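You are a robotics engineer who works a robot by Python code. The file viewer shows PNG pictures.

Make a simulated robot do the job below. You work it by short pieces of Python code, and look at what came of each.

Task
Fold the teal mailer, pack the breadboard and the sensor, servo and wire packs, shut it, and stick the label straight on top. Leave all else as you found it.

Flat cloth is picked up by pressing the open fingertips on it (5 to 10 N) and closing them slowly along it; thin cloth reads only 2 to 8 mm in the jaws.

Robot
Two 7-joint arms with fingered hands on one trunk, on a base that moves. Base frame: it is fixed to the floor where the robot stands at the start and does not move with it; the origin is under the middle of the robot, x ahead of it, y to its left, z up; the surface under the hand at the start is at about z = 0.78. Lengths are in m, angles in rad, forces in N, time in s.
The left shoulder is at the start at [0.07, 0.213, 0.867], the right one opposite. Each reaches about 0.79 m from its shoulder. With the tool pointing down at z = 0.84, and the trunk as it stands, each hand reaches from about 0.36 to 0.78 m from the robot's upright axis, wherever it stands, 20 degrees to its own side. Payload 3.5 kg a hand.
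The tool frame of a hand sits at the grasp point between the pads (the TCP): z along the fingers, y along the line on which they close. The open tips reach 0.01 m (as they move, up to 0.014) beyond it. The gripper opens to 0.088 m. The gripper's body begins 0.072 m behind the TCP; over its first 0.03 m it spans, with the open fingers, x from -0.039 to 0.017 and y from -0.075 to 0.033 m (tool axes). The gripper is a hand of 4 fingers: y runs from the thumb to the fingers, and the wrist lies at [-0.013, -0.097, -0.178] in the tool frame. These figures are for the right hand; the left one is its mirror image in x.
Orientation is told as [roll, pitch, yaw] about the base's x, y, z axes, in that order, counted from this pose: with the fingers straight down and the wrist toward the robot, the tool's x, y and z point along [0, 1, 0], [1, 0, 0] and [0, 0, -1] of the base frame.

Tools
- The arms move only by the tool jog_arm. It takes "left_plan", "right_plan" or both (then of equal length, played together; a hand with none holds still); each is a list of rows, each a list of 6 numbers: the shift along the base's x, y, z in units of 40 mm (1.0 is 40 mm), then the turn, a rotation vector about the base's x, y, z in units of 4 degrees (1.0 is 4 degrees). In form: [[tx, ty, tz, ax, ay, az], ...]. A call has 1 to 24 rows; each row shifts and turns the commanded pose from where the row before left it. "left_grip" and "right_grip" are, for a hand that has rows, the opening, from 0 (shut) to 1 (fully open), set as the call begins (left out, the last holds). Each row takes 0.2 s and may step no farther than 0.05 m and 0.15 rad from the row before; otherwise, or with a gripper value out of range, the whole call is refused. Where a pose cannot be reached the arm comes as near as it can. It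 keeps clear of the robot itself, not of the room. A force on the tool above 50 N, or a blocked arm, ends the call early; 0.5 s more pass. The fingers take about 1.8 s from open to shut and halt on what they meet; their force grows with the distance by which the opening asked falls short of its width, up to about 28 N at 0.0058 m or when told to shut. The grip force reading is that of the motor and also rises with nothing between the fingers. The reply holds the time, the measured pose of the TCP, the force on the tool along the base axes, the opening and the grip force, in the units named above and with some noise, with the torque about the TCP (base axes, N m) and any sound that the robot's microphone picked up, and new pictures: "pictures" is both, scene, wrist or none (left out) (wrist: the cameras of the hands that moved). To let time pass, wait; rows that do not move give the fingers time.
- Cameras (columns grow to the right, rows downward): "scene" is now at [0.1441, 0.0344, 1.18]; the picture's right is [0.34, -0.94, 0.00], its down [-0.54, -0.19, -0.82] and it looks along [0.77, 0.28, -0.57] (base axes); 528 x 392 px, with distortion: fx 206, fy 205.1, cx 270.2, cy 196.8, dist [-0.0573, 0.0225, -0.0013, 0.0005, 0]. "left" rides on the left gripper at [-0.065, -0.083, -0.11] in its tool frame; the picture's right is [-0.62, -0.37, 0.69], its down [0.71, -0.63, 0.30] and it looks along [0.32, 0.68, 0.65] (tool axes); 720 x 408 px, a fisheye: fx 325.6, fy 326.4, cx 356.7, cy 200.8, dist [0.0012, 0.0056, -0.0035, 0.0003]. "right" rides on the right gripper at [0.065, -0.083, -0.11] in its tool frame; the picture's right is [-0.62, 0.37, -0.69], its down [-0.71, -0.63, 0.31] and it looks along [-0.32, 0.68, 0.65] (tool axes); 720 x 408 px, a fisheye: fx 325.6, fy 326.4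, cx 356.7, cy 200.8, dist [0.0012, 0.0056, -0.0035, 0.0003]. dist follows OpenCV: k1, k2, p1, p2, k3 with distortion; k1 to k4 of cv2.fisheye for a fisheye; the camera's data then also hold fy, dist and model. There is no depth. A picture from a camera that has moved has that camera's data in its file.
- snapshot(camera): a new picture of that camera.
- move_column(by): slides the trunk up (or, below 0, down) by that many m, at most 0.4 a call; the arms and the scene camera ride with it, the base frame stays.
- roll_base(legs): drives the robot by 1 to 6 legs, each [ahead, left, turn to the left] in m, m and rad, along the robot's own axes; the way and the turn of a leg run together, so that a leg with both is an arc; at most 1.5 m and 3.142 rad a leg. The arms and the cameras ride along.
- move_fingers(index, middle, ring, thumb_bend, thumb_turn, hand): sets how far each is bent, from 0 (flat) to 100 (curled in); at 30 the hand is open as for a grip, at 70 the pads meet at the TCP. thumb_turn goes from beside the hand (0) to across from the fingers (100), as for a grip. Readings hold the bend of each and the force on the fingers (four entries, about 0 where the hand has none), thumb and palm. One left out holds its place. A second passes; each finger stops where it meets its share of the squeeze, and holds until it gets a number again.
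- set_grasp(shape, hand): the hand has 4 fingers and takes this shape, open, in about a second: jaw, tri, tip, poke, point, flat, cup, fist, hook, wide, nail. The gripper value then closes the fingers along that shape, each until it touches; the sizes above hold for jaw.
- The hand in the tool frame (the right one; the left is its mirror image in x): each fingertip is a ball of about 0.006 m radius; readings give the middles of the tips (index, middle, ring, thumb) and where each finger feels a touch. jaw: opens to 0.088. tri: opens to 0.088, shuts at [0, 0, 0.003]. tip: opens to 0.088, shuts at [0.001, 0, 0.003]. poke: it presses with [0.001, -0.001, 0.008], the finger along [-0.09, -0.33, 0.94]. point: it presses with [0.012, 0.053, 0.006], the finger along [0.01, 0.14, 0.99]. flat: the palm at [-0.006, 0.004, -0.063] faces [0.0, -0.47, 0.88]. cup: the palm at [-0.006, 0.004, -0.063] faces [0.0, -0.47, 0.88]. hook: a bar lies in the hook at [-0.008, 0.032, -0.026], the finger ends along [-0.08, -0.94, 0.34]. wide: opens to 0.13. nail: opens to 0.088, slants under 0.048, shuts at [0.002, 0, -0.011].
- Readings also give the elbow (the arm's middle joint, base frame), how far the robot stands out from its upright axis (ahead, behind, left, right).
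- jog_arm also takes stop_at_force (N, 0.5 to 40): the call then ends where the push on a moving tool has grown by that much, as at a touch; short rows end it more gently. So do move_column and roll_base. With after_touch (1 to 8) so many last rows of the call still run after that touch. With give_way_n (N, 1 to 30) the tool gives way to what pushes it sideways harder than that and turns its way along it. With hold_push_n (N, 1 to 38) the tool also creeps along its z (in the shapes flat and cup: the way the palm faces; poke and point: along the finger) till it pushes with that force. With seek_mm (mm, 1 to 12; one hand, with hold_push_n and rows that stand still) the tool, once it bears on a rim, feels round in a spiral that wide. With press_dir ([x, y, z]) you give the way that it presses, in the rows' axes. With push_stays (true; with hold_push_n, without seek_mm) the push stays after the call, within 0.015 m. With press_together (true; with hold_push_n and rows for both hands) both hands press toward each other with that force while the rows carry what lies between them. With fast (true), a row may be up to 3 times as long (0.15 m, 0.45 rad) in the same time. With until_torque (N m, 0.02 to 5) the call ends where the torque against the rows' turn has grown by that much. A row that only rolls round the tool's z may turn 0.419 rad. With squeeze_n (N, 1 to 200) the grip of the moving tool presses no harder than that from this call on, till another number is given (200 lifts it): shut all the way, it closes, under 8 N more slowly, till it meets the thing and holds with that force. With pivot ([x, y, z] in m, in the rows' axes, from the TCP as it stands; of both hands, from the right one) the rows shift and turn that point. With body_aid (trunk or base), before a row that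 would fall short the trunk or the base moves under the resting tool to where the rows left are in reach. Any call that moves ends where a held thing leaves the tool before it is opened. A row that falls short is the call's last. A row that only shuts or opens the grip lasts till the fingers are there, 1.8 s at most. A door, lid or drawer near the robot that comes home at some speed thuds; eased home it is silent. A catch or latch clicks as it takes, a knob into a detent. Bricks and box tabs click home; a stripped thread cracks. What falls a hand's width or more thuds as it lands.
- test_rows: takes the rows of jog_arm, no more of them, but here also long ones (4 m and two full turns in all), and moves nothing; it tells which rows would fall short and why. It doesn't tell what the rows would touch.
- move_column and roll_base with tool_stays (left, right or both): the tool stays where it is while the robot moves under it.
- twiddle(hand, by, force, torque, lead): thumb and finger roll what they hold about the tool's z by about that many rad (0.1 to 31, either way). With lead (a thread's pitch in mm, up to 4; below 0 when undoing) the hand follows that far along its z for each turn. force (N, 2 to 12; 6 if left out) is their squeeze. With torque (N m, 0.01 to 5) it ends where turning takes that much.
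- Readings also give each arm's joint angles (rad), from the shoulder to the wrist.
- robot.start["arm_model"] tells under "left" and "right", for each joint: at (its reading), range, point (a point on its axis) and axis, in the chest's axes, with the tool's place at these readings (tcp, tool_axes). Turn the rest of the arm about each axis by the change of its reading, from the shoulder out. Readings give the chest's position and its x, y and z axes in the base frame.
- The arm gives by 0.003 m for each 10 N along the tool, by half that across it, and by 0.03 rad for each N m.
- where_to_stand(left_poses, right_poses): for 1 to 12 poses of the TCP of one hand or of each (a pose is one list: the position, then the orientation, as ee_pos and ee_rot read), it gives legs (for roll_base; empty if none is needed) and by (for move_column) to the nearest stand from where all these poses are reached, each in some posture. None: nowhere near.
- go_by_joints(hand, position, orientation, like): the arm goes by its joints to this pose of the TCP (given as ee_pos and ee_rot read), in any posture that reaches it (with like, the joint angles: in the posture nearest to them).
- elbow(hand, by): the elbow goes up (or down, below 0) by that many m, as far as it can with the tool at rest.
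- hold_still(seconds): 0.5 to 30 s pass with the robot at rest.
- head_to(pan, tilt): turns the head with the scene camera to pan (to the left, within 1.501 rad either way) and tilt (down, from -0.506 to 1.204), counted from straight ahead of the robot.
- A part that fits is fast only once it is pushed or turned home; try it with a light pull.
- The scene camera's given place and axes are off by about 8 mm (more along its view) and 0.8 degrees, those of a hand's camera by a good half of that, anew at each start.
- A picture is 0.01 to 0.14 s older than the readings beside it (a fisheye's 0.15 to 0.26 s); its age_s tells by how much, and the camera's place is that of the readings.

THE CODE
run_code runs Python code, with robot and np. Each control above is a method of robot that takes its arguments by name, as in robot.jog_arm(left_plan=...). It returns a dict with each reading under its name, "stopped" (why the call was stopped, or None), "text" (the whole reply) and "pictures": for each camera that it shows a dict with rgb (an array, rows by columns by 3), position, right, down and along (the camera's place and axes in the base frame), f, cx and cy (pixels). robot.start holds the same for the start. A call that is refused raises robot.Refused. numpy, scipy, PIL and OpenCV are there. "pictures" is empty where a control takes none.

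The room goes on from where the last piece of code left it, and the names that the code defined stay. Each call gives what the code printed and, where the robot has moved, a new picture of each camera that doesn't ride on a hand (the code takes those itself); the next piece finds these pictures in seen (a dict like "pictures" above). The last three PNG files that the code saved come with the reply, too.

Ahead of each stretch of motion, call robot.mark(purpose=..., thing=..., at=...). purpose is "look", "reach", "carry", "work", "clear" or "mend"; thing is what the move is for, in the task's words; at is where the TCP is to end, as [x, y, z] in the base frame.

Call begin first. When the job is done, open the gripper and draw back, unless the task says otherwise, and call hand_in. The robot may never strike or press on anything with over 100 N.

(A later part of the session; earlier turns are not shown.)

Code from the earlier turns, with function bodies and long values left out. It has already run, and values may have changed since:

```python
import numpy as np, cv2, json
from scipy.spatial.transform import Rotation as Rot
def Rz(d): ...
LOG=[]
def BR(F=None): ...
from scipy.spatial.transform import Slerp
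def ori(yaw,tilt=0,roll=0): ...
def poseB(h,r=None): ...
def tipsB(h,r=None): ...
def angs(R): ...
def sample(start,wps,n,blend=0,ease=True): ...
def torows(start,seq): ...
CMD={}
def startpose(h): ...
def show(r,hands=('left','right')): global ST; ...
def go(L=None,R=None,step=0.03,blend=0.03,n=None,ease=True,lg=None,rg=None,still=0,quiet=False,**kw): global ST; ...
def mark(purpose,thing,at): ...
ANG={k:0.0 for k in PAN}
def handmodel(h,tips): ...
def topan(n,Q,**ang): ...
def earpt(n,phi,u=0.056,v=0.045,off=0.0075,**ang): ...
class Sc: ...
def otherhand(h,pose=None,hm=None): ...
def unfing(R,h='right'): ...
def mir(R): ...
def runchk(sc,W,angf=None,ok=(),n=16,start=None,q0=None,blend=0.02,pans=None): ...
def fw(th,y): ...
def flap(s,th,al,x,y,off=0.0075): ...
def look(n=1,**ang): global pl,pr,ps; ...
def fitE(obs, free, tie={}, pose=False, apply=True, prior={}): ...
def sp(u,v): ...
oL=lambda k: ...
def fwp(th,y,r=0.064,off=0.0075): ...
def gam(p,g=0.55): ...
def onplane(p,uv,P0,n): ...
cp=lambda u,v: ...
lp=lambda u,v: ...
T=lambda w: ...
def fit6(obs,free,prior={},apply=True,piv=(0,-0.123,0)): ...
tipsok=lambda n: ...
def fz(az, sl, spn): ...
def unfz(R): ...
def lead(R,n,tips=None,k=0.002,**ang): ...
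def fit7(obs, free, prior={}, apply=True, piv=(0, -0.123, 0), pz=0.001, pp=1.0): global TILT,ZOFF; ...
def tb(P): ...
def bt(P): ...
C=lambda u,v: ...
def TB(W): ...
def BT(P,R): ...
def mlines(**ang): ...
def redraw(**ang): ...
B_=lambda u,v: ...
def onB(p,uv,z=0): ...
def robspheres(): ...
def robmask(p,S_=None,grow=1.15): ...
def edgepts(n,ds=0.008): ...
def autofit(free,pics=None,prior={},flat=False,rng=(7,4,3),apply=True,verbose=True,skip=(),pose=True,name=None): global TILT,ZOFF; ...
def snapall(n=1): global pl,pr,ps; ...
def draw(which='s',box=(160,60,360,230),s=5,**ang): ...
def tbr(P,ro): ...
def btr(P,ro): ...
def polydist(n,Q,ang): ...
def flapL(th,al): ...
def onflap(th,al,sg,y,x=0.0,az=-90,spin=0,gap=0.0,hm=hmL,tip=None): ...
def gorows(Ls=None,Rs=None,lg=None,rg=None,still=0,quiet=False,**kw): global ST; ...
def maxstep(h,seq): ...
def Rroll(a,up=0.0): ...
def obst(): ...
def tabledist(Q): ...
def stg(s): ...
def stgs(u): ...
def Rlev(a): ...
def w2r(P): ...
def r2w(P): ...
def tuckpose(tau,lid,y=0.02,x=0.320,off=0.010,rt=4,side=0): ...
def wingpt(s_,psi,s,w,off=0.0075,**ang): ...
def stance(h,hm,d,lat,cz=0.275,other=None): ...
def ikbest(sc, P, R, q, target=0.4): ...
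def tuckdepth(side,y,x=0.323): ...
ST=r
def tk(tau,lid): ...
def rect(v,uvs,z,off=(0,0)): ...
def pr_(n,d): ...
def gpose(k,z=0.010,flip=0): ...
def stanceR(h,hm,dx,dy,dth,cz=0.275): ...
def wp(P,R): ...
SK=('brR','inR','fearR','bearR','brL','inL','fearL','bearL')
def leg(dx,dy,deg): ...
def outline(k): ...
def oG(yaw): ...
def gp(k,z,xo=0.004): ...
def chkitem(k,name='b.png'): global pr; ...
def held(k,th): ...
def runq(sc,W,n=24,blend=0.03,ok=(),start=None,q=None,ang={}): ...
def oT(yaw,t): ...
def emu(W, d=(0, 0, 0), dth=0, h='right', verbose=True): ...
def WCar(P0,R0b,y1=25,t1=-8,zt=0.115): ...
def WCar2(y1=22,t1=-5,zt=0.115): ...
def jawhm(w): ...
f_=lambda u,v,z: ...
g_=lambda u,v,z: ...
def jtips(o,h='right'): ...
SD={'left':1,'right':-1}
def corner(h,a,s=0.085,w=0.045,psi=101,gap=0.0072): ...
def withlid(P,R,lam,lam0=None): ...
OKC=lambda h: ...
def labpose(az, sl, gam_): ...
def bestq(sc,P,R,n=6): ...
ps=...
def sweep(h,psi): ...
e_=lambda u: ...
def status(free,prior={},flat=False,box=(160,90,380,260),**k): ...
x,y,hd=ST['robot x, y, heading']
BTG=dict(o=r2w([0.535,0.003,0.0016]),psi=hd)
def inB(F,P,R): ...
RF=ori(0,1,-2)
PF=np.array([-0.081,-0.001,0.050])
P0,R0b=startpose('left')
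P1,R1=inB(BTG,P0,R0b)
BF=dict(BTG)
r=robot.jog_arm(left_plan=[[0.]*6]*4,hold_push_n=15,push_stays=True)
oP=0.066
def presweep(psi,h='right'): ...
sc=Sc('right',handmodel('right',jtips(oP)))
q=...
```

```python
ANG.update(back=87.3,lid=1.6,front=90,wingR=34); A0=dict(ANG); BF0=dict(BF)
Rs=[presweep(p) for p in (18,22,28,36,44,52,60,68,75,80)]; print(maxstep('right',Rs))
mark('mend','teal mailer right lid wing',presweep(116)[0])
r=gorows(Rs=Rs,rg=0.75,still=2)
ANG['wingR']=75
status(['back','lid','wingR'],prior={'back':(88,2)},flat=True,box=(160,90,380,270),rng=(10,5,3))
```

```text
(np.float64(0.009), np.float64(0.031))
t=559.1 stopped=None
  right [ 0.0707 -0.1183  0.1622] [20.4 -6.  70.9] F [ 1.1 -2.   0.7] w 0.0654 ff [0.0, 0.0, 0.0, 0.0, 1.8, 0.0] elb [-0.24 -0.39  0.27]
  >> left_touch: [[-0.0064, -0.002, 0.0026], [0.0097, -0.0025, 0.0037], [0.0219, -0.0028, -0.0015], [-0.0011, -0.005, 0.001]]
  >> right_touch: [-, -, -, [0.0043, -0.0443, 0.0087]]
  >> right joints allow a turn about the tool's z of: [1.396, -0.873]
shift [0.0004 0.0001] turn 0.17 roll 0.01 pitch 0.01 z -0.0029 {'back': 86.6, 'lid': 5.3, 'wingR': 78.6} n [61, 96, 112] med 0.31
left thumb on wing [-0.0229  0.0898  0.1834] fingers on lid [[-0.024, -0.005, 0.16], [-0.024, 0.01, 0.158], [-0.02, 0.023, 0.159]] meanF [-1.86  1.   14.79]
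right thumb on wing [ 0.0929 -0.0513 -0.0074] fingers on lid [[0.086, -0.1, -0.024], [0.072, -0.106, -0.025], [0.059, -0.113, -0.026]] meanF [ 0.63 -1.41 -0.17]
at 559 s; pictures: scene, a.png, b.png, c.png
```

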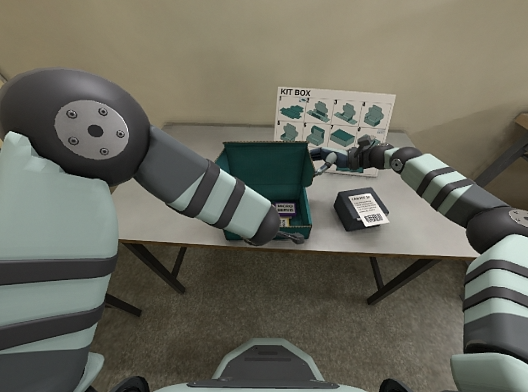

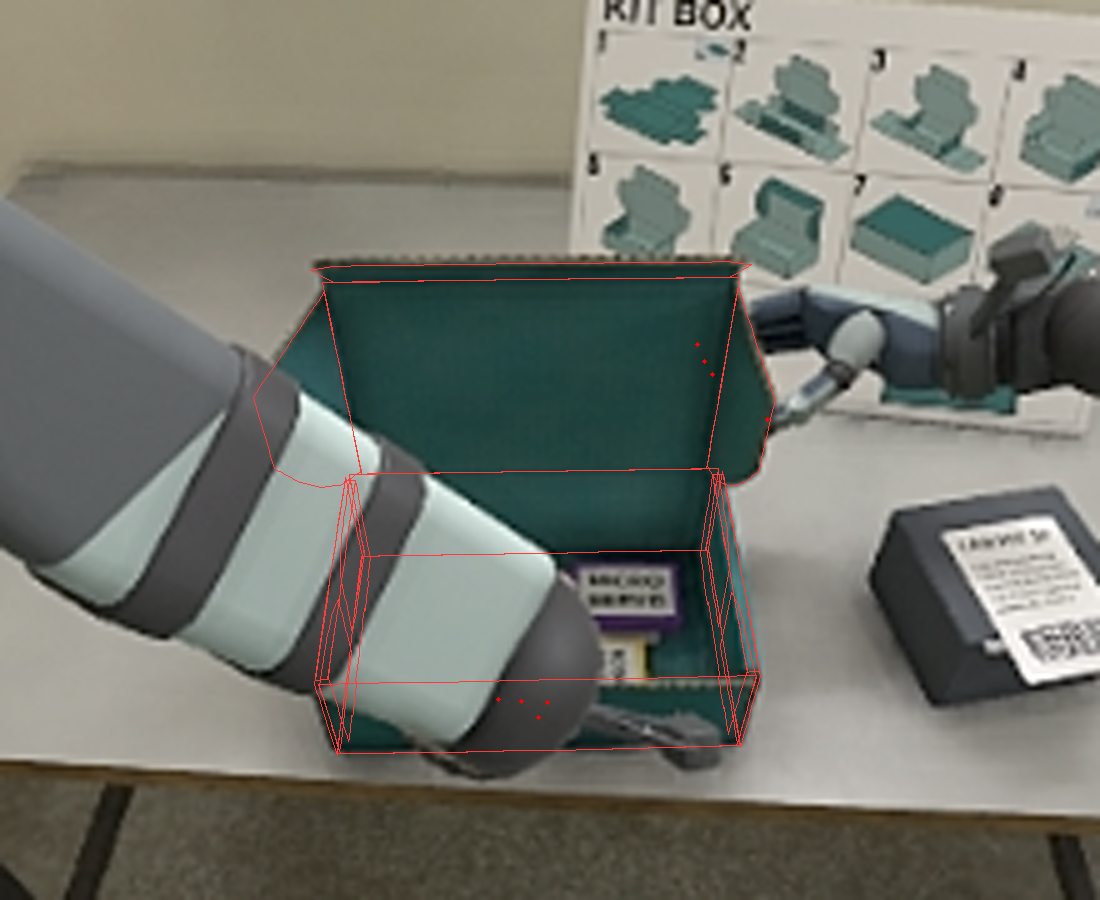

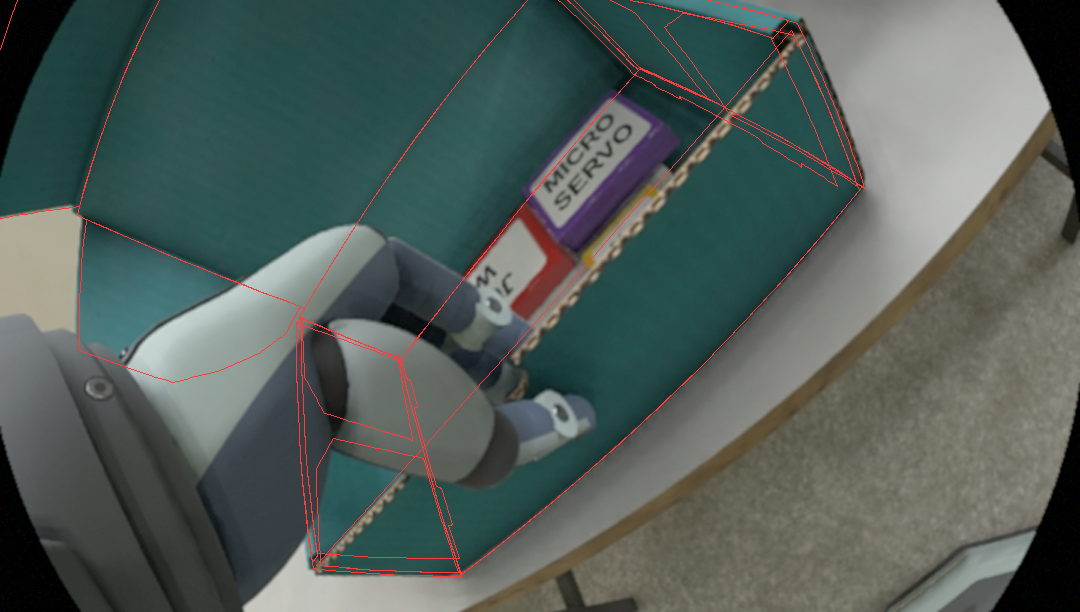

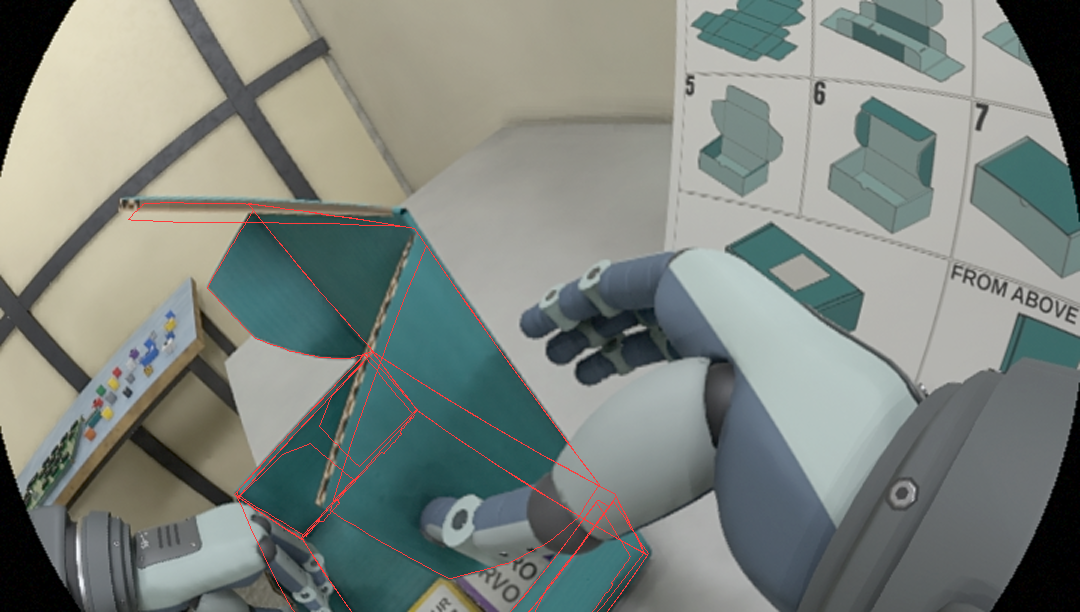

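```python
BF=dict(BF0); ANG.update(A0); ZOFF=-0.001; TILT=[0,0]
Rs=[presweep(p) for p in (86,94,102,109,114,117)]
r=gorows(Rs=Rs,still=2)
ANG['wingR']=115
status(['back','lid','wingR'],prior={'back':(87.5,1)},flat=True,box=(160,90,380,270),pose=False)
```

```text
t=560.8 stopped=None
  right [ 0.0764 -0.085   0.1627] [21.6 -6.6 70.6] F [-0.8 -1.   1.3] w 0.0661 ff [0.0, 0.0, 0.0, 0.0, 1.8, 0.1] elb [-0.22 -0.37  0.27]
  >> left_touch: [[-0.006, -0.0023, 0.0032], [0.0092, -0.0014, 0.0025], [0.0236, -0.003, -0.0012], [-0.0007, -0.0049, 0.0024]]
  >> right_touch: [-, -, -, [0.0018, -0.0364, 0.0063]]
  >> right joints allow a turn about the tool's z of: [1.396, -0.873]
shift [-0.  0.] turn -0.00 roll -0.06 pitch -0.04 z -0.0008 {'back': 87.6, 'lid': 0.7, 'wingR': 115.0} n [64, 98, 130] med 0.41
left thumb on wing [-0.0357  0.0866  0.1816] fingers on lid [[-0.036, -0.005, 0.156], [-0.035, 0.01, 0.156], [-0.033, 0.025, 0.156]] meanF [-1.21  1.04 14.11]
right thumb on wing [ 0.0879 -0.049  -0.0055] fingers on lid [[0.086, -0.066, -0.026], [0.071, -0.072, -0.028], [0.059, -0.079, -0.03]] meanF [-0.68 -1.93  1.13]
at 561 s; pictures: scene, a.png, b.png, c.png
```

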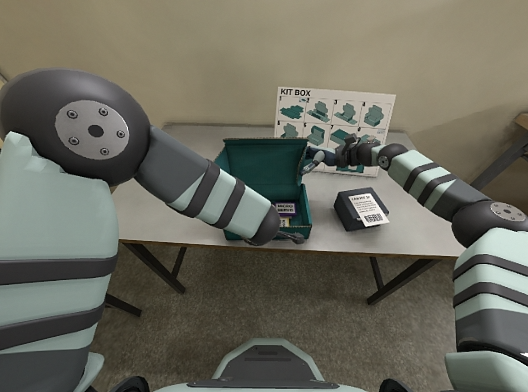

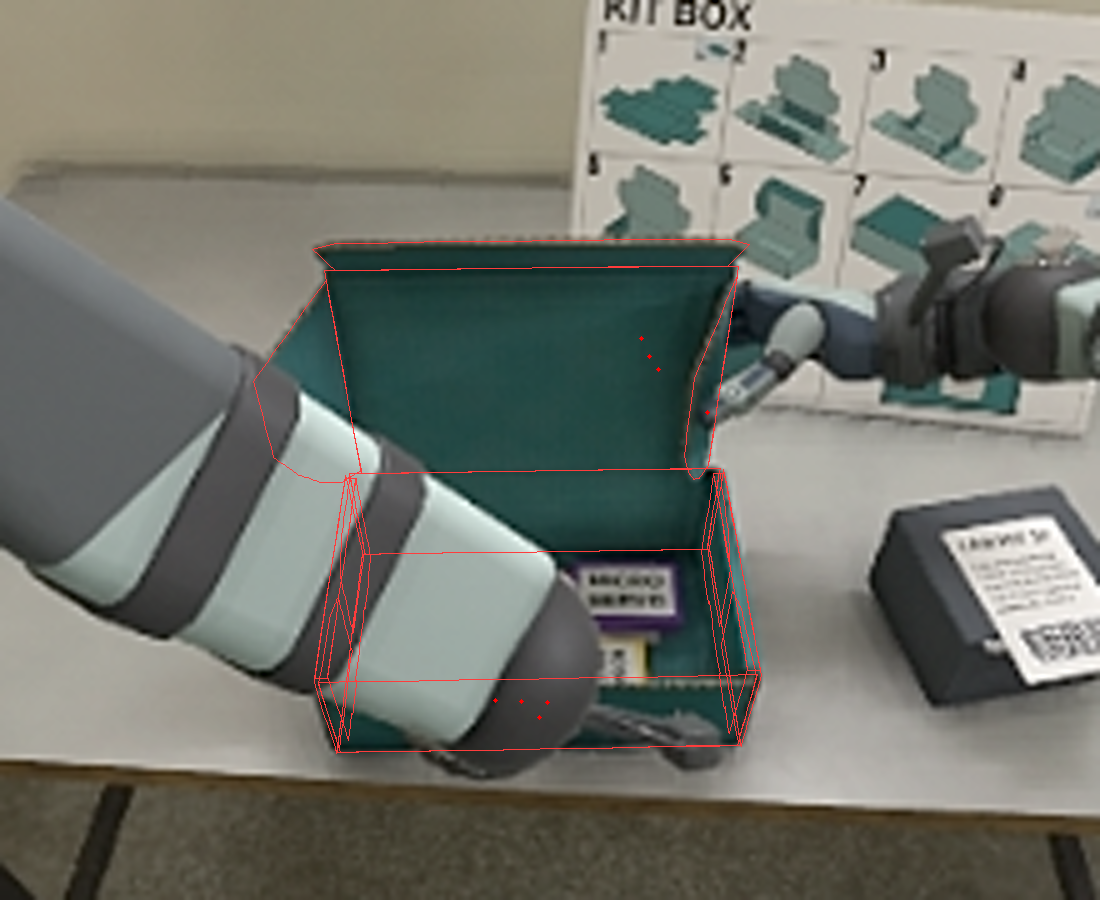

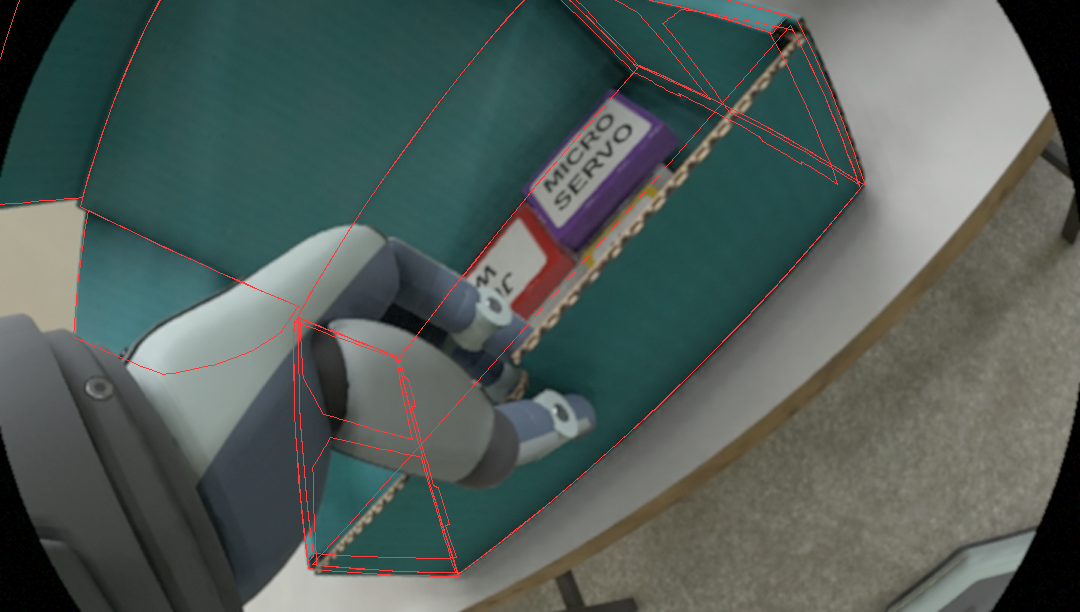

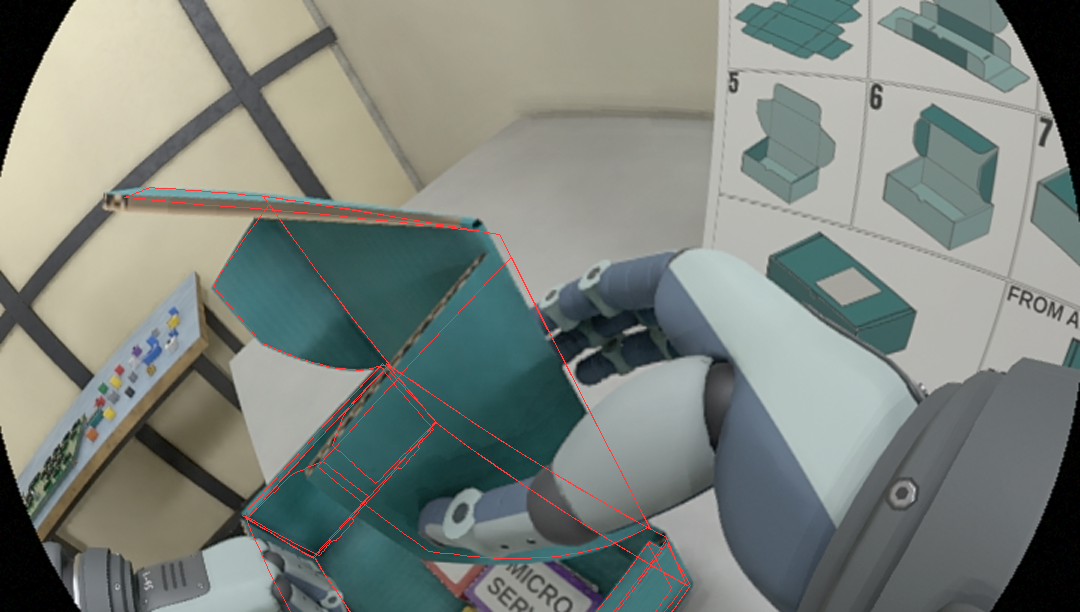

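```python
BF=dict(BF0); ANG.update(A0); ANG.update(wingR=58,wingL=61,lid=1.8,front=88); ZOFF=-0.001; TILT=[0,0]
AC=(-119,19,97); SC=0.094
P,R,o_,F=corner('left',AC,SC,0.046); print(o_,F.round(3)); oC=o_+0.001
def sweep(h,psi):
    u=np.clip((psi-45)/(72-45),0,1); R=fz(-113+(AC[0]+113)*u,AC[1],AC[2]); R=R if h=='left' else mir(R)
    w=0.046+0.007*np.radians(101-max(psi,72))
    return wingpt(SD[h],psi,SC,w,0.0065)-R@jtips(oC,h)[3],R
Rback=[presweep(p) for p in (112,104,94,82,70,58)]
Rback+=sample(Rback[-1],[sweep('right',43)],3,0)
hmC={h:handmodel(h,jtips(oC,h)) for h in SD}
sc=Sc('right',hmC['right']); q=np.array(ST['right_joint angles'])
for psi in (43,60,72,80,90,101):
    q,e=ikbest(sc,*sweep('right',psi),q); q,e,mg,D=sc.ev(*sweep('right',psi),q,{'wingR':max(psi,58)},OKC('right')); print('  ',psi,round(e,4),mg.min().round(2),sc.worst(D,2))
for lam in (20,40,50):
    q,e,mg,D=sc.ev(*withlid(*sweep('right',101),lam),q,{'wingR':101,'lid':lam},OKC('right')); print('  lid',lam,round(e,4),mg.min().round(2),sc.worst(D,3))
PL0,RL0=poseB('left'); Pp,Rc=sweep('left',45); Rm=Slerp([0,1],Rot.from_matrix([RL0,Rc]))([0.1,0.45,0.8,0.97]).as_matrix()
pre=[(PL0+[0,0,z],RL0) for z in (0.002,0.004,0.006,0.009)]
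WL=[(PL0+[0,0,0.05],RL0),(np.array([-0.078,0.05,0.128]),Rm[0]),(np.array([-0.03,0.20,0.165]),Rm[1]),(np.array([0.05,0.225,0.174]),Rm[2]),(Pp+[0.002,0.04,0.004],Rm[3]),(Pp+[0,0,0.004],Rc)]
sc=Sc('left',hmC['left']); q=runq(sc,WL,n=30,blend=0.02)
Ls=pre+sample(pre[-1],WL,20,0.02); print(maxstep('left',Ls))
print(robot.test_rows(left_plan=torows(startpose('left'),Ls))['text'])
print(robot.test_rows(right_plan=torows(startpose('right'),Rback+[sweep('right',p) for p in (60,72,85,101)]+[withlid(*sweep('right',101),l) for l in (10,20,30,40,50)]))['text'])
```

```text
0.04834821071139196 [[ 0.092  0.082 -0.007]
 [ 0.079  0.087 -0.008]
 [ 0.067  0.093 -0.011]]
   43 0.0002 0.91 [(25.0, 'wingR', 'idxtip'), (38.1, 'lid', 'idx')]
   60 0.0 0.93 [(9.2, 'wingR', 'idxtip'), (21.0, 'lid', 'idx')]
   72 0.0 0.93 [(4.6, 'wingR', 'midtip'), (12.3, 'lid', 'idx')]
   80 0.0001 0.95 [(6.0, 'wingR', 'ringtip'), (10.7, 'lid', 'idx')]
   90 0.0001 0.97 [(10.0, 'lid', 'idx'), (10.6, 'wingR', 'ringtip')]
   101 0.0001 0.98 [(11.0, 'lid', 'idx'), (16.0, 'wingR', 'thumb')]
  lid 20 0.0 1.1 [(11.0, 'lid', 'idx'), (16.0, 'wingR', 'thumb'), (49.8, 'tuck', 'idx')]
  lid 40 0.0 0.96 [(11.0, 'lid', 'idx'), (16.0, 'wingR', 'thumb'), (37.3, 'brR', 'thumbtip')]
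  lid 50 0.0 0.9 [(11.0, 'lid', 'idx'), (16.0, 'wingR', 'thumb'), (20.5, 'brR', 'thumbtip')]
[(18.1, 'front', 'thumbtip'), (17.7, 'front', 'thumbtip'), (17.3, 'front', 'thumbtip'), (19.3, 'wingL', 'thumbtip'), (11.3, 'wingL', 'thumbtip')]
jm 0.3 err 0.0 [ 1.7   0.78  1.17  1.13  0.03 -0.92 -0.19]
(np.float64(0.032), np.float64(0.104))
every row is in reach
left fingertips at the last pose, as now bent (base frame): [[0.611, 0.542, 0.953], [0.611, 0.548, 0.939], [0.609, 0.556, 0.927], [0.601, 0.545, 0.95]]
every row is in reach
right fingertips at the last pose, as now bent (base frame): [[0.621, 0.323, 0.934], [0.633, 0.32, 0.926], [0.646, 0.317, 0.92], [0.585, 0.272, 0.885]]
at 561 s; pictures: scene
```

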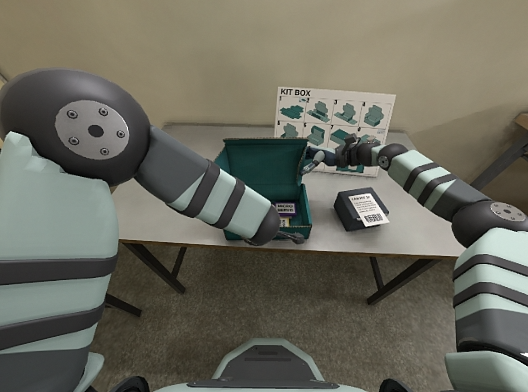

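```python
r=gorows(Rs=Rback)
CMD.pop('left',None); PL0,RL0=poseB('left'); pre=[(PL0+[0,0,z],RL0) for z in (0.002,0.004,0.006,0.009)]
Ls=pre+sample(pre[-1],WL,20,0.02)
mark('reach','teal mailer lid',sweep('left',45)[0])
r=gorows(Ls,[Rback[-1]]*len(Ls),lg=oC/0.088,rg=oC/0.088,squeeze_n=200); CMD.pop('left',None)
status(['front','back','lid','tuck','wingL','wingR'],prior={'back':(87.5,1.5),'front':(88,1.5)},flat=True,box=(160,90,380,270))
print(w2r(BF['o']),np.degrees(BF['psi']-hd),sweep('left',45)[0],poseB('left')[0],sweep('right',43)[0],poseB('right')[0])
```

```text
t=563.1 stopped=None
  right [ 0.0847 -0.1433  0.1703] [20.7 -6.5 70.7] F [-0.2  0.5 -0.7] w 0.0659 ff [0.0, 0.0, 0.0, 0.0, 0.1, 0.0] elb [-0.22 -0.37  0.28]
  >> left_touch: [[-0.0063, -0.0022, 0.0027], [0.0088, -0.0019, 0.0026], [0.0231, -0.0033, -0.0008], [-0.0011, -0.0047, 0.0019]]
  >> right joints allow a turn about the tool's z of: [1.222, -0.698]
t=568.4 stopped=None
  left [0.0844 0.1423 0.1655] [-20.8  -6.8 -70.9] F [-0.3  0.3 -0.3] w 0.0482 ff [0.0, 0.0, 0.0, 0.0, 0.0, 0.1] elb [-0.22  0.4   0.3 ]
  right [ 0.086  -0.1426  0.1697] [20.7 -6.5 70.7] F [-0.6  0.6  0.2] w 0.0501 ff [0.0, 0.0, 0.0, 0.1, 0.1, 0.0] elb [-0.23 -0.38  0.28]
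  >> left joints allow a turn about the tool's z of: [0.873, -1.396]
  >> right joints allow a turn about the tool's z of: [1.222, -0.698]
shift [-0.0017 -0.0011] turn 0.81 roll 0.01 pitch -0.00 z -0.0004 {'front': 89.6, 'back': 87.3, 'lid': 1.1, 'tuck': 49.0, 'wingL': 54.7, 'wingR': 62.5} n [200, 89, 88] med 0.46
left thumb on wing [ 0.0899  0.0452 -0.0169] fingers on lid [[0.089, 0.127, -0.029], [0.076, 0.132, -0.03], [0.063, 0.14, -0.031]] meanF [0. 0. 0.]
right thumb on wing [ 0.0939 -0.0448 -0.0197] fingers on lid [[0.093, -0.128, -0.027], [0.08, -0.133, -0.028], [0.068, -0.14, -0.03]] meanF [0. 0. 0.]
[0.5287 0.002  0.0016] 2.5987878046390005 [0.0853 0.1432 0.1698] [0.0881 0.1422 0.1655] [ 0.0867 -0.1443  0.1697] [ 0.0857 -0.1427  0.1697]
at 568 s; pictures: scene, a.png, b.png, c.png
```

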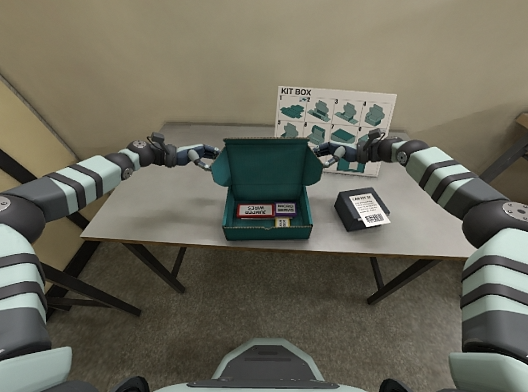

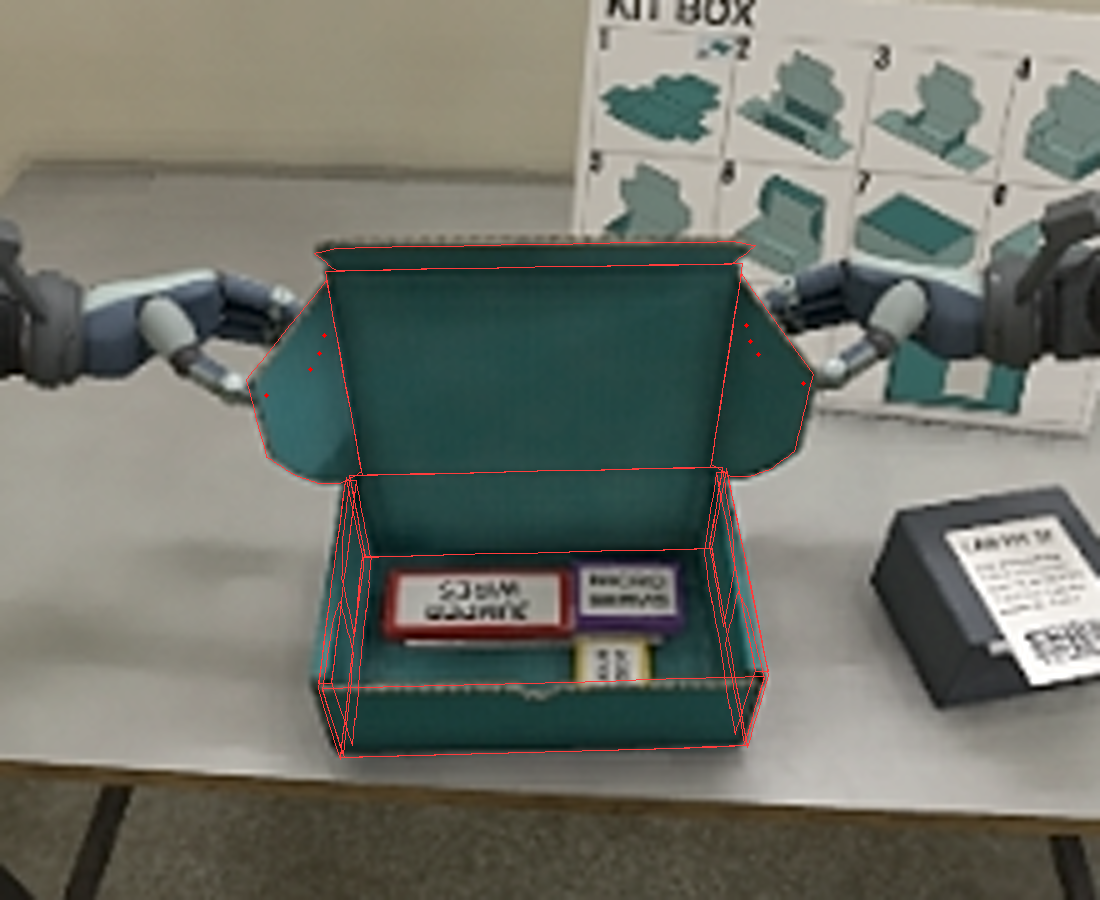

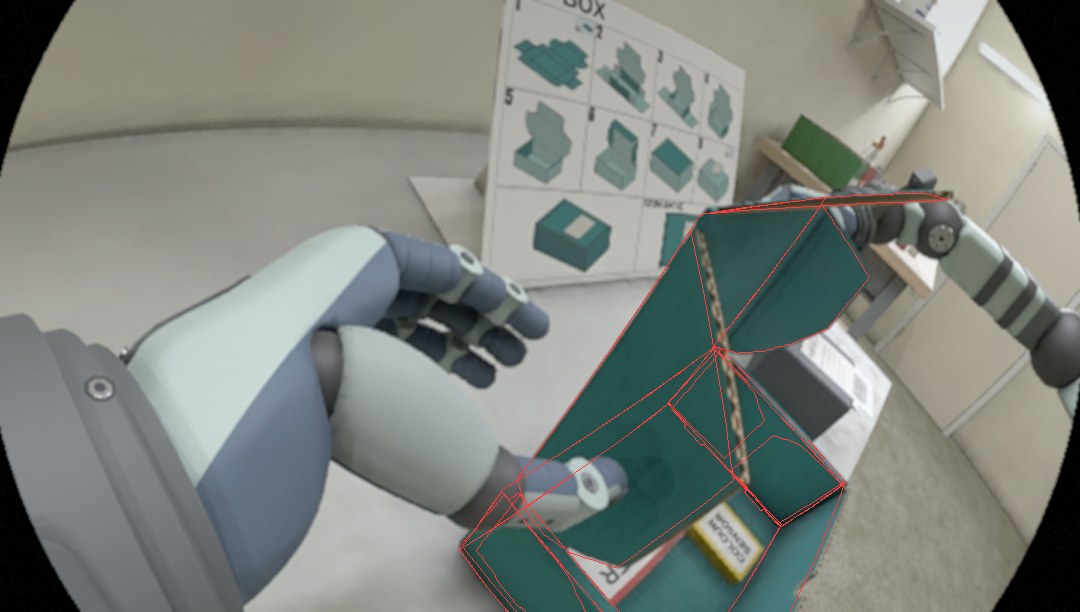

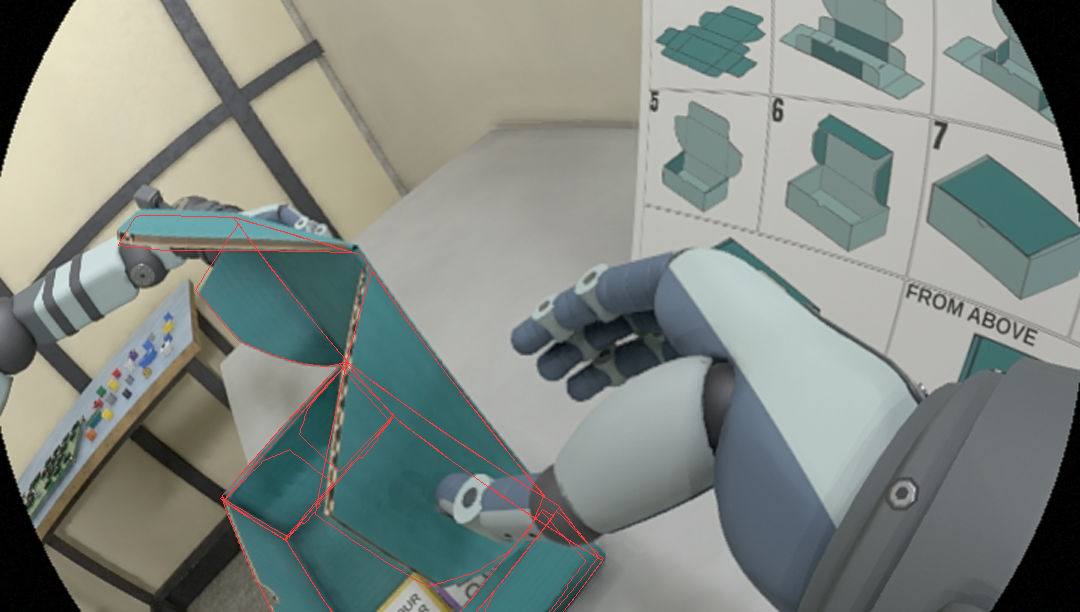

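```python
ANG.update(wingL=59,wingR=59,front=88); ZOFF=-0.001
autofit(['lid','wingL','wingR'],pics=[ps],skip=SK,flat=True); print(w2r(BF['o']),np.degrees(BF['psi']-hd))
autofit(['lid','wingL','wingR'],prior={'wingL':(59,1.5),'wingR':(59,1.5)},skip=SK,flat=True); print(w2r(BF['o']),np.degrees(BF['psi']-hd))
draw('s',box=(190,110,350,260),s=7)
print(sweep('left',45)[0],poseB('left')[0],sweep('right',43)[0],poseB('right')[0])
```

```text
shift [-0.0006  0.0024] turn -0.88 roll -0.00 pitch 0.00 z -0.0000 {'lid': 1.0, 'wingL': 59.4, 'wingR': 57.5} n [199] med 0.14
[0.528  0.0044 0.0016] 1.71950796503161
shift [ 0.0009 -0.0024] turn 0.89 roll 0.01 pitch -0.00 z -0.0005 {'lid': 1.1, 'wingL': 55.6, 'wingR': 61.5} n [200, 87, 85] med 0.46
[0.5289 0.002  0.0016] 2.610222261867786
[0.0852 0.1432 0.1697] [0.0879 0.1422 0.1655] [ 0.0866 -0.1443  0.1697] [ 0.0854 -0.1427  0.1697]
at 568 s; pictures: a.png
```

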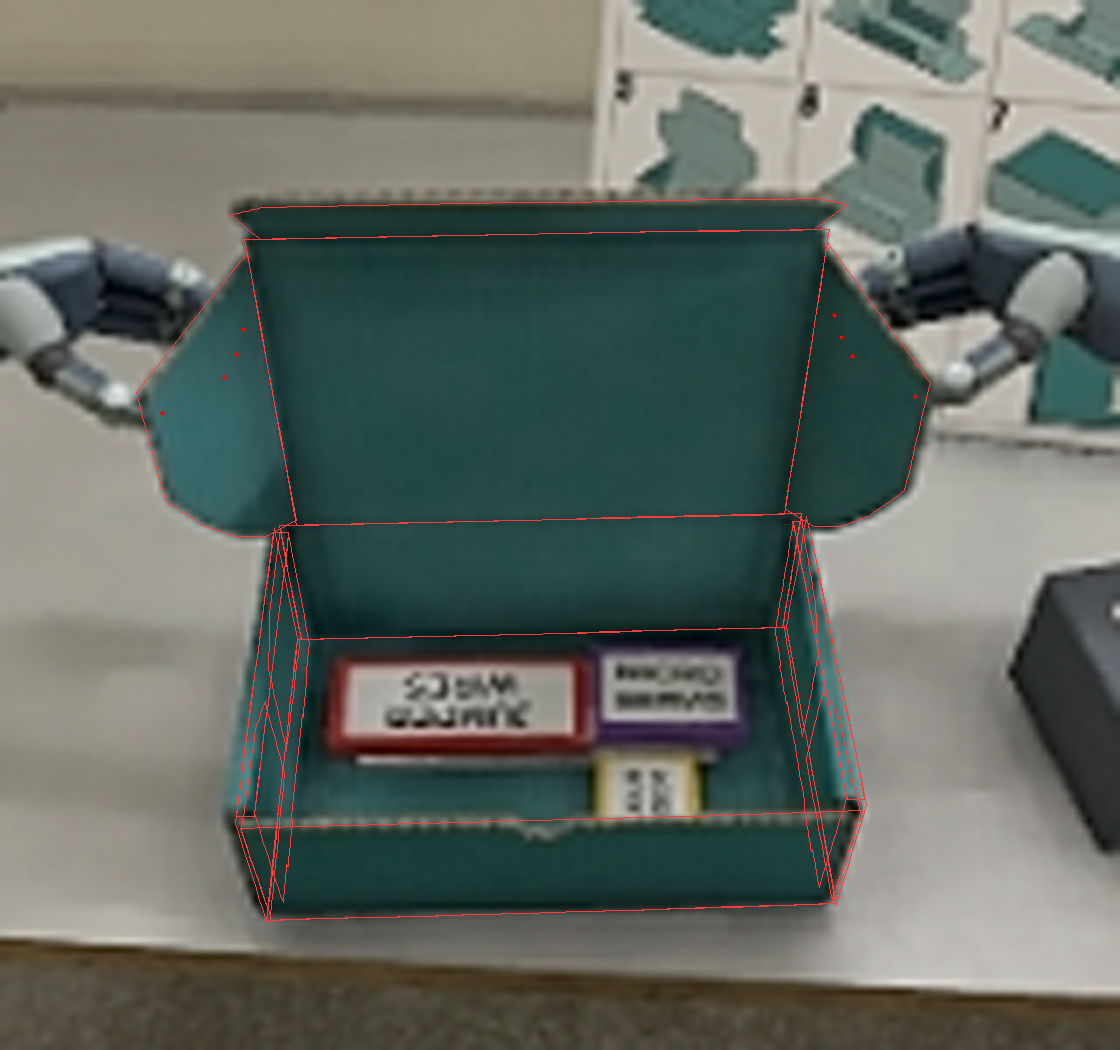

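```python
BF=dict(o=r2w([0.5283,0.0038,0.0016]),psi=hd+np.radians(1.9)); ANG.update(lid=1.2,back=87.3,wingL=59,wingR=58); ZOFF=-0.001; TILT=[0,0]
BF0=dict(BF); A0=dict(ANG); CMD.clear()
PS_=(47,53,60,68,76,84,91,97,101,102)
Ls=[sweep('left',p) for p in PS_]; Rs=[sweep('right',p) for p in PS_]
mark('work','teal mailer lid wings',Rs[-1][0])
r=gorows(Ls,Rs,still=2)
def status(free,prior={},flat=False,box=(170,100,370,260),fitw=False,**k):
    snapall(3); autofit(free,pics=None if fitw else [ps],prior=prior,skip=SK,flat=flat,**k); draw('slr',box=box,s=5.5)
    for h in ('left','right'):
        T=bt(tipsB(h)); print(h,'thumb on wing',(topan('wing'+h[0].upper(),T[3])-[0.157,SD[h]*0.113,0]).round(4),'fingers on lid',(topan('lid',T[:3])-[0.157,0,0]).round(3).tolist(),'meanF',(np.array(ST.get(h+'_mean force',[0,0,0]))@BR()).round(2))
    print('box',w2r(BF['o']).round(4),round(np.degrees(BF['psi']-hd),1))
ANG.update(wingL=101,wingR=101)
status(['lid'],flat=True)
```

```text
t=571.3 stopped=None
  left [0.0673 0.099  0.1694] [-26.9  -6.5 -70.8] F [ 0.1  2.  -0.6] w 0.0358 ff [1.1, 0.1, 0.3, 0.1, 1.5, 0.1] elb [-0.21  0.39  0.31]
  right [ 0.0682 -0.0977  0.1702] [26.5 -6.8 70.9] F [-0.2 -1.5  0.4] w 0.0513 ff [0.1, 0.0, 0.0, 0.0, 1.5, 0.0] elb [-0.22 -0.37  0.28]
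  >> left_touch: [[-0.005, 0.0191, 0.0046], -, -, [-0.0005, -0.0232, 0.006]]
  >> right_touch: [-, -, -, [0.0024, -0.0282, 0.0071]]
  >> left joints allow a turn about the tool's z of: [0.873, -1.571]
  >> right joints allow a turn about the tool's z of: [1.396, -0.698]
shift [-0.0053 -0.0027] turn 1.38 roll -0.00 pitch 0.00 z -0.0001 {'lid': 1.3} n [191] med 0.19
left thumb on wing [ 0.0928  0.0345 -0.0037] fingers on lid [[0.094, 0.085, -0.009], [0.079, 0.09, -0.01], [0.069, 0.098, -0.008]] meanF [0.5  1.75 0.13]
right thumb on wing [ 0.0952 -0.043  -0.0022] fingers on lid [[0.092, -0.079, -0.012], [0.079, -0.084, -0.013], [0.067, -0.091, -0.016]] meanF [-0.38 -1.59 -0.2 ]
box [0.5231 0.0009 0.0016] 3.3
at 571 s; pictures: scene, a.png, b.png, c.png
```

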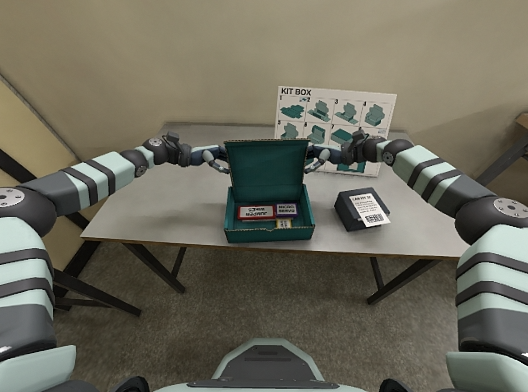

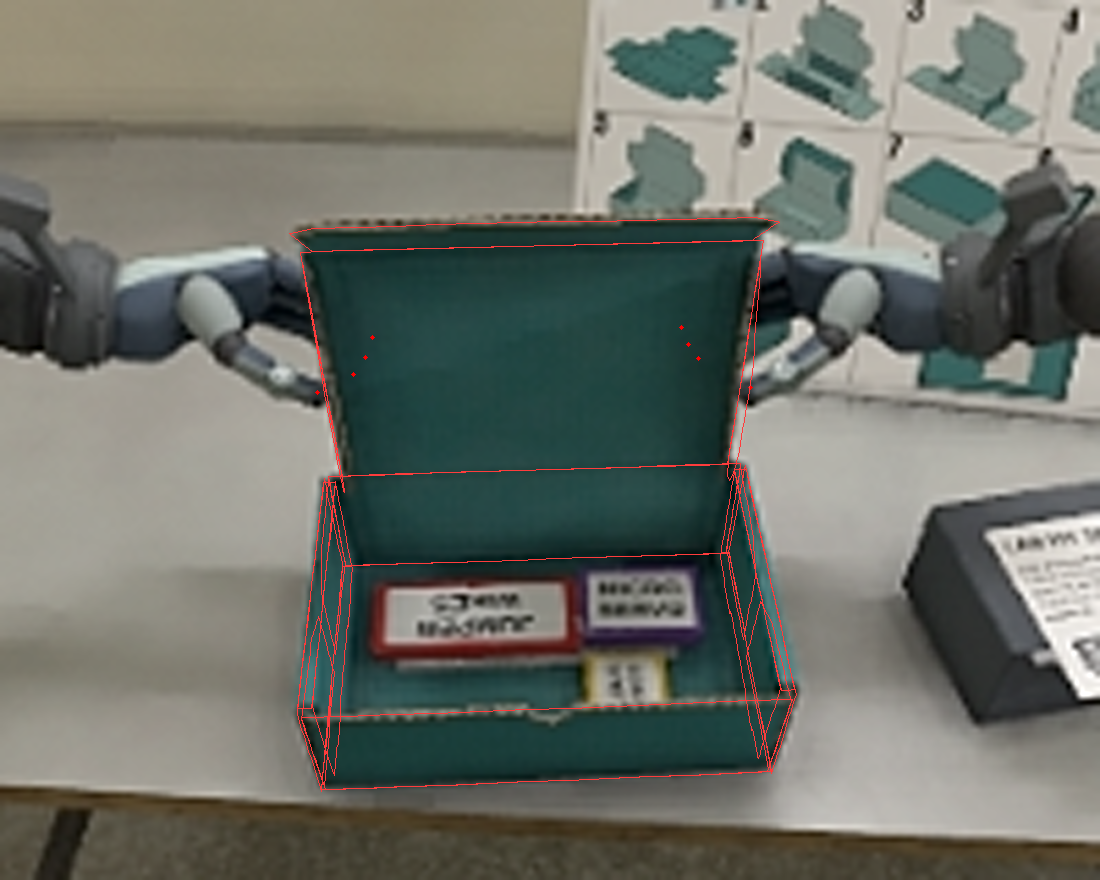

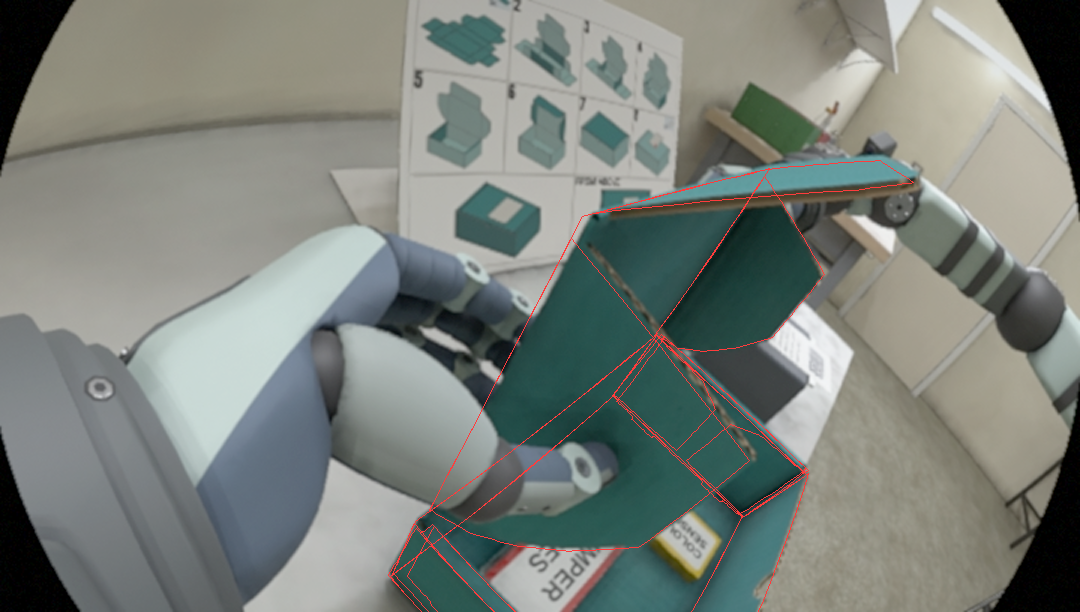

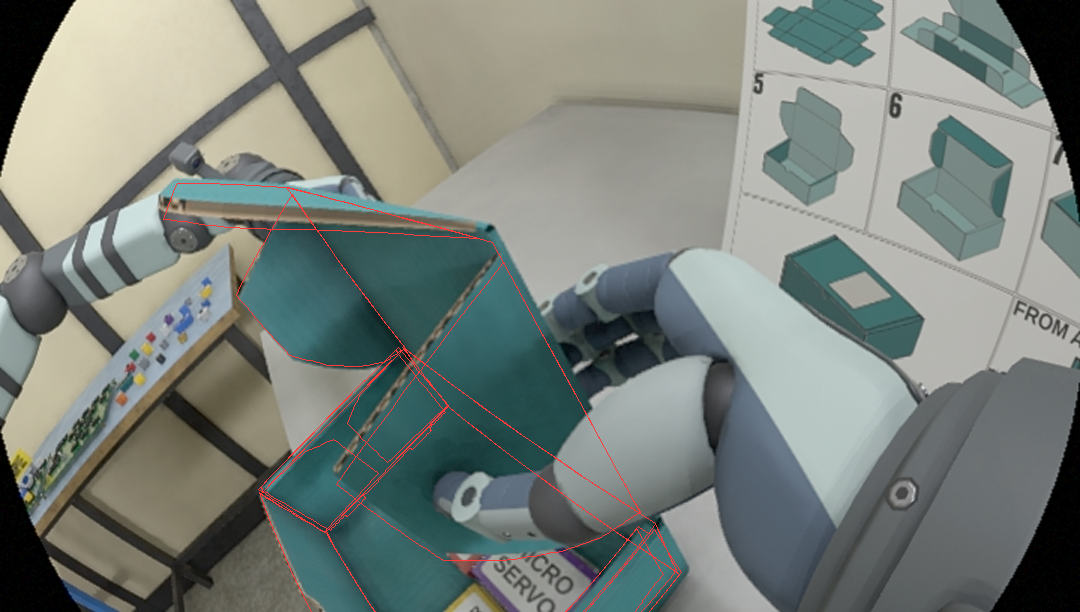

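```python
print(ST['text'])
for l in LOG[-3:]: print(l['time_s'],l['left_width'],l['left_bend'],l['left_fingertips'],l['left_finger_force'])
```

```text
time_s: 571.3
left_ee_pos: [0.6055, 0.5011, 0.952]
left_ee_rot: [-1.235, 0.114, -0.163]
left_contact_force: [-0.5, 1.9, -0.6]
left_mean force: [-0.09, 1.82, 0.13]
left_moment: [-0.02, -0.02, 0.0]
left_width: 0.0358
left_finger_force: 1.4
left_shape: jaw
left_bend: [55.0, 55.0, 58.0, 54.0, 100.0]
left_finger forces: [1.1, 0.1, 0.3, 0.1, 1.5, 0.1]
left_fingertips: [[-0.0056, 0.0232, 0.0026], [0.0096, 0.0228, 0.0026], [0.022, 0.0189, 0.0002], [0.0, -0.0264, 0.0029]]
left_touch: [[-0.005, 0.0191, 0.0046], -, -, [-0.0005, -0.0232, 0.006]]
left_joint angles: [1.778, 0.702, 0.99, 1.192, -0.206, -0.901, -0.038]
left_elbow: [0.2545, 0.6938, 1.09]
right_ee_pos: [0.6657, 0.3138, 0.9528]
right_ee_rot: [1.238, 0.119, 0.768]
right_contact_force: [0.3, -1.5, 0.4]
right_mean force: [0.16, -1.63, -0.2]
right_moment: [-0.03, 0.02, 0.05]
right_width: 0.0513
right_finger_force: 0.0
right_shape: jaw
right_bend: [48.0, 47.0, 48.0, 46.0, 99.0]
right_finger forces: [0.1, 0.0, 0.0, 0.0, 1.5, 0.0]
right_fingertips: [[0.0045, 0.0303, 0.0035], [-0.0092, 0.0307, 0.0031], [-0.023, 0.0312, 0.0002], [0.0012, -0.0306, 0.0027]]
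right_touch: [-, -, -, [0.0024, -0.0282, 0.0071]]
right_joint angles: [1.621, 0.656, 1.407, 1.068, 0.363, -0.97, -0.443]
right_elbow: [0.4742, -0.0309, 1.0628]
left joints allow a turn about the tool's z of: [0.873, -1.571]
right joints allow a turn about the tool's z of: [1.396, -0.698]
trunk travel left (down, up): [-0.619, 0.221]
robot x, y, heading: [0.0635, 0.2403, 0.273]
stands out: [0.666, 0.265, 0.458, 0.436]
chest position: [0.068, 0.2395, 1.054]
chest axes: [[0.9623, 0.2721, -0.0043], [-0.2721, 0.9623, -0.0001], [0.0041, 0.0013, 1.0]]
head pan, tilt: [-0.002, 0.848]
563.1 0.0 [71.0, 71.0, 72.0, 67.0, 100.0] [[-0.0059, 0.0012, 0.0031], [0.0093, 0.0016, 0.0032], [0.0238, 0.001, -0.0009], [-0.0011, -0.0092, 0.002]] 18.2
568.4 0.0482 [48.0, 48.0, 48.0, 49.0, 100.0] [[-0.0055, 0.0299, 0.003], [0.0091, 0.0301, 0.0027], [0.024, 0.0292, 0.0002], [0.0006, -0.0317, 0.0013]] 0.1
571.3 0.0358 [55.0, 55.0, 58.0, 54.0, 100.0] [[-0.0056, 0.0232, 0.0026], [0.0096, 0.0228, 0.0026], [0.022, 0.0189, 0.0002], [0.0, -0.0264, 0.0029]] 1.4
at 571 s; pictures: none, as the robot has not moved
```

```python
r=robot.hold_still(seconds=0.6); show(r); print(r['left_bend'],r['left_fingertips'],r['left_finger_force'],r['right_bend'])
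status(['lid'],flat=True)
def wingang(h):
    T=topan('lid',bt(tipsB(h))[3]); w=T[2]; y=0.113-abs(T[1]); d=np.hypot(w,y); return 90+np.degrees(np.arctan2(y,w)+np.arcsin(0.0062/d))
print(wingang('left'),wingang('right'))
```

```text
t=572.0 stopped=None
  left [0.0748 0.1002 0.1696] [-28.3  -6.5 -70.8] F [-0.3  1.7 -0.2] w 0.0372 ff [0.5, 0.0, 0.2, 0.0, 1.5, 0.0] elb [-0.19  0.4   0.31]
  right [ 0.0712 -0.0965  0.1703] [25.1 -6.8 70.9] F [-0.8 -1.3 -0.8] w 0.0487 ff [0.0, 0.1, 0.0, 0.0, 1.2, 0.1] elb [-0.22 -0.36  0.28]
  >> left_touch: [[-0.006, 0.019, 0.006], -, -, [-0.0013, -0.024, 0.0054]]
  >> right_touch: [-, -, -, [0.0019, -0.0285, 0.0058]]
[54.0, 54.0, 58.0, 54.0, 100.0] [[-0.0056, 0.0232, 0.0026], [0.0096, 0.0228, 0.0026], [0.022, 0.0189, 0.0002], [-0.0007, -0.0266, 0.0019]] 0.4 [48.0, 47.0, 48.0, 49.0, 100.0]
shift [-0.0003 -0.0001] turn 0.22 roll -0.00 pitch 0.00 z -0.0001 {'lid': 1.1} n [189] med 0.2
left thumb on wing [ 0.0939  0.0338 -0.0043] fingers on lid [[0.094, 0.085, -0.009], [0.08, 0.09, -0.01], [0.069, 0.098, -0.009]] meanF [ 1.13  1.67 -0.04]
right thumb on wing [ 0.0943 -0.0438 -0.0031] fingers on lid [[0.092, -0.08, -0.011], [0.08, -0.084, -0.013], [0.068, -0.091, -0.015]] meanF [-1.19 -1.38  0.05]
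box [0.5228 0.0008 0.0016] 3.5
104.24812606065578 105.08923334367304
at 572 s; pictures: scene, a.png, b.png, c.png
```

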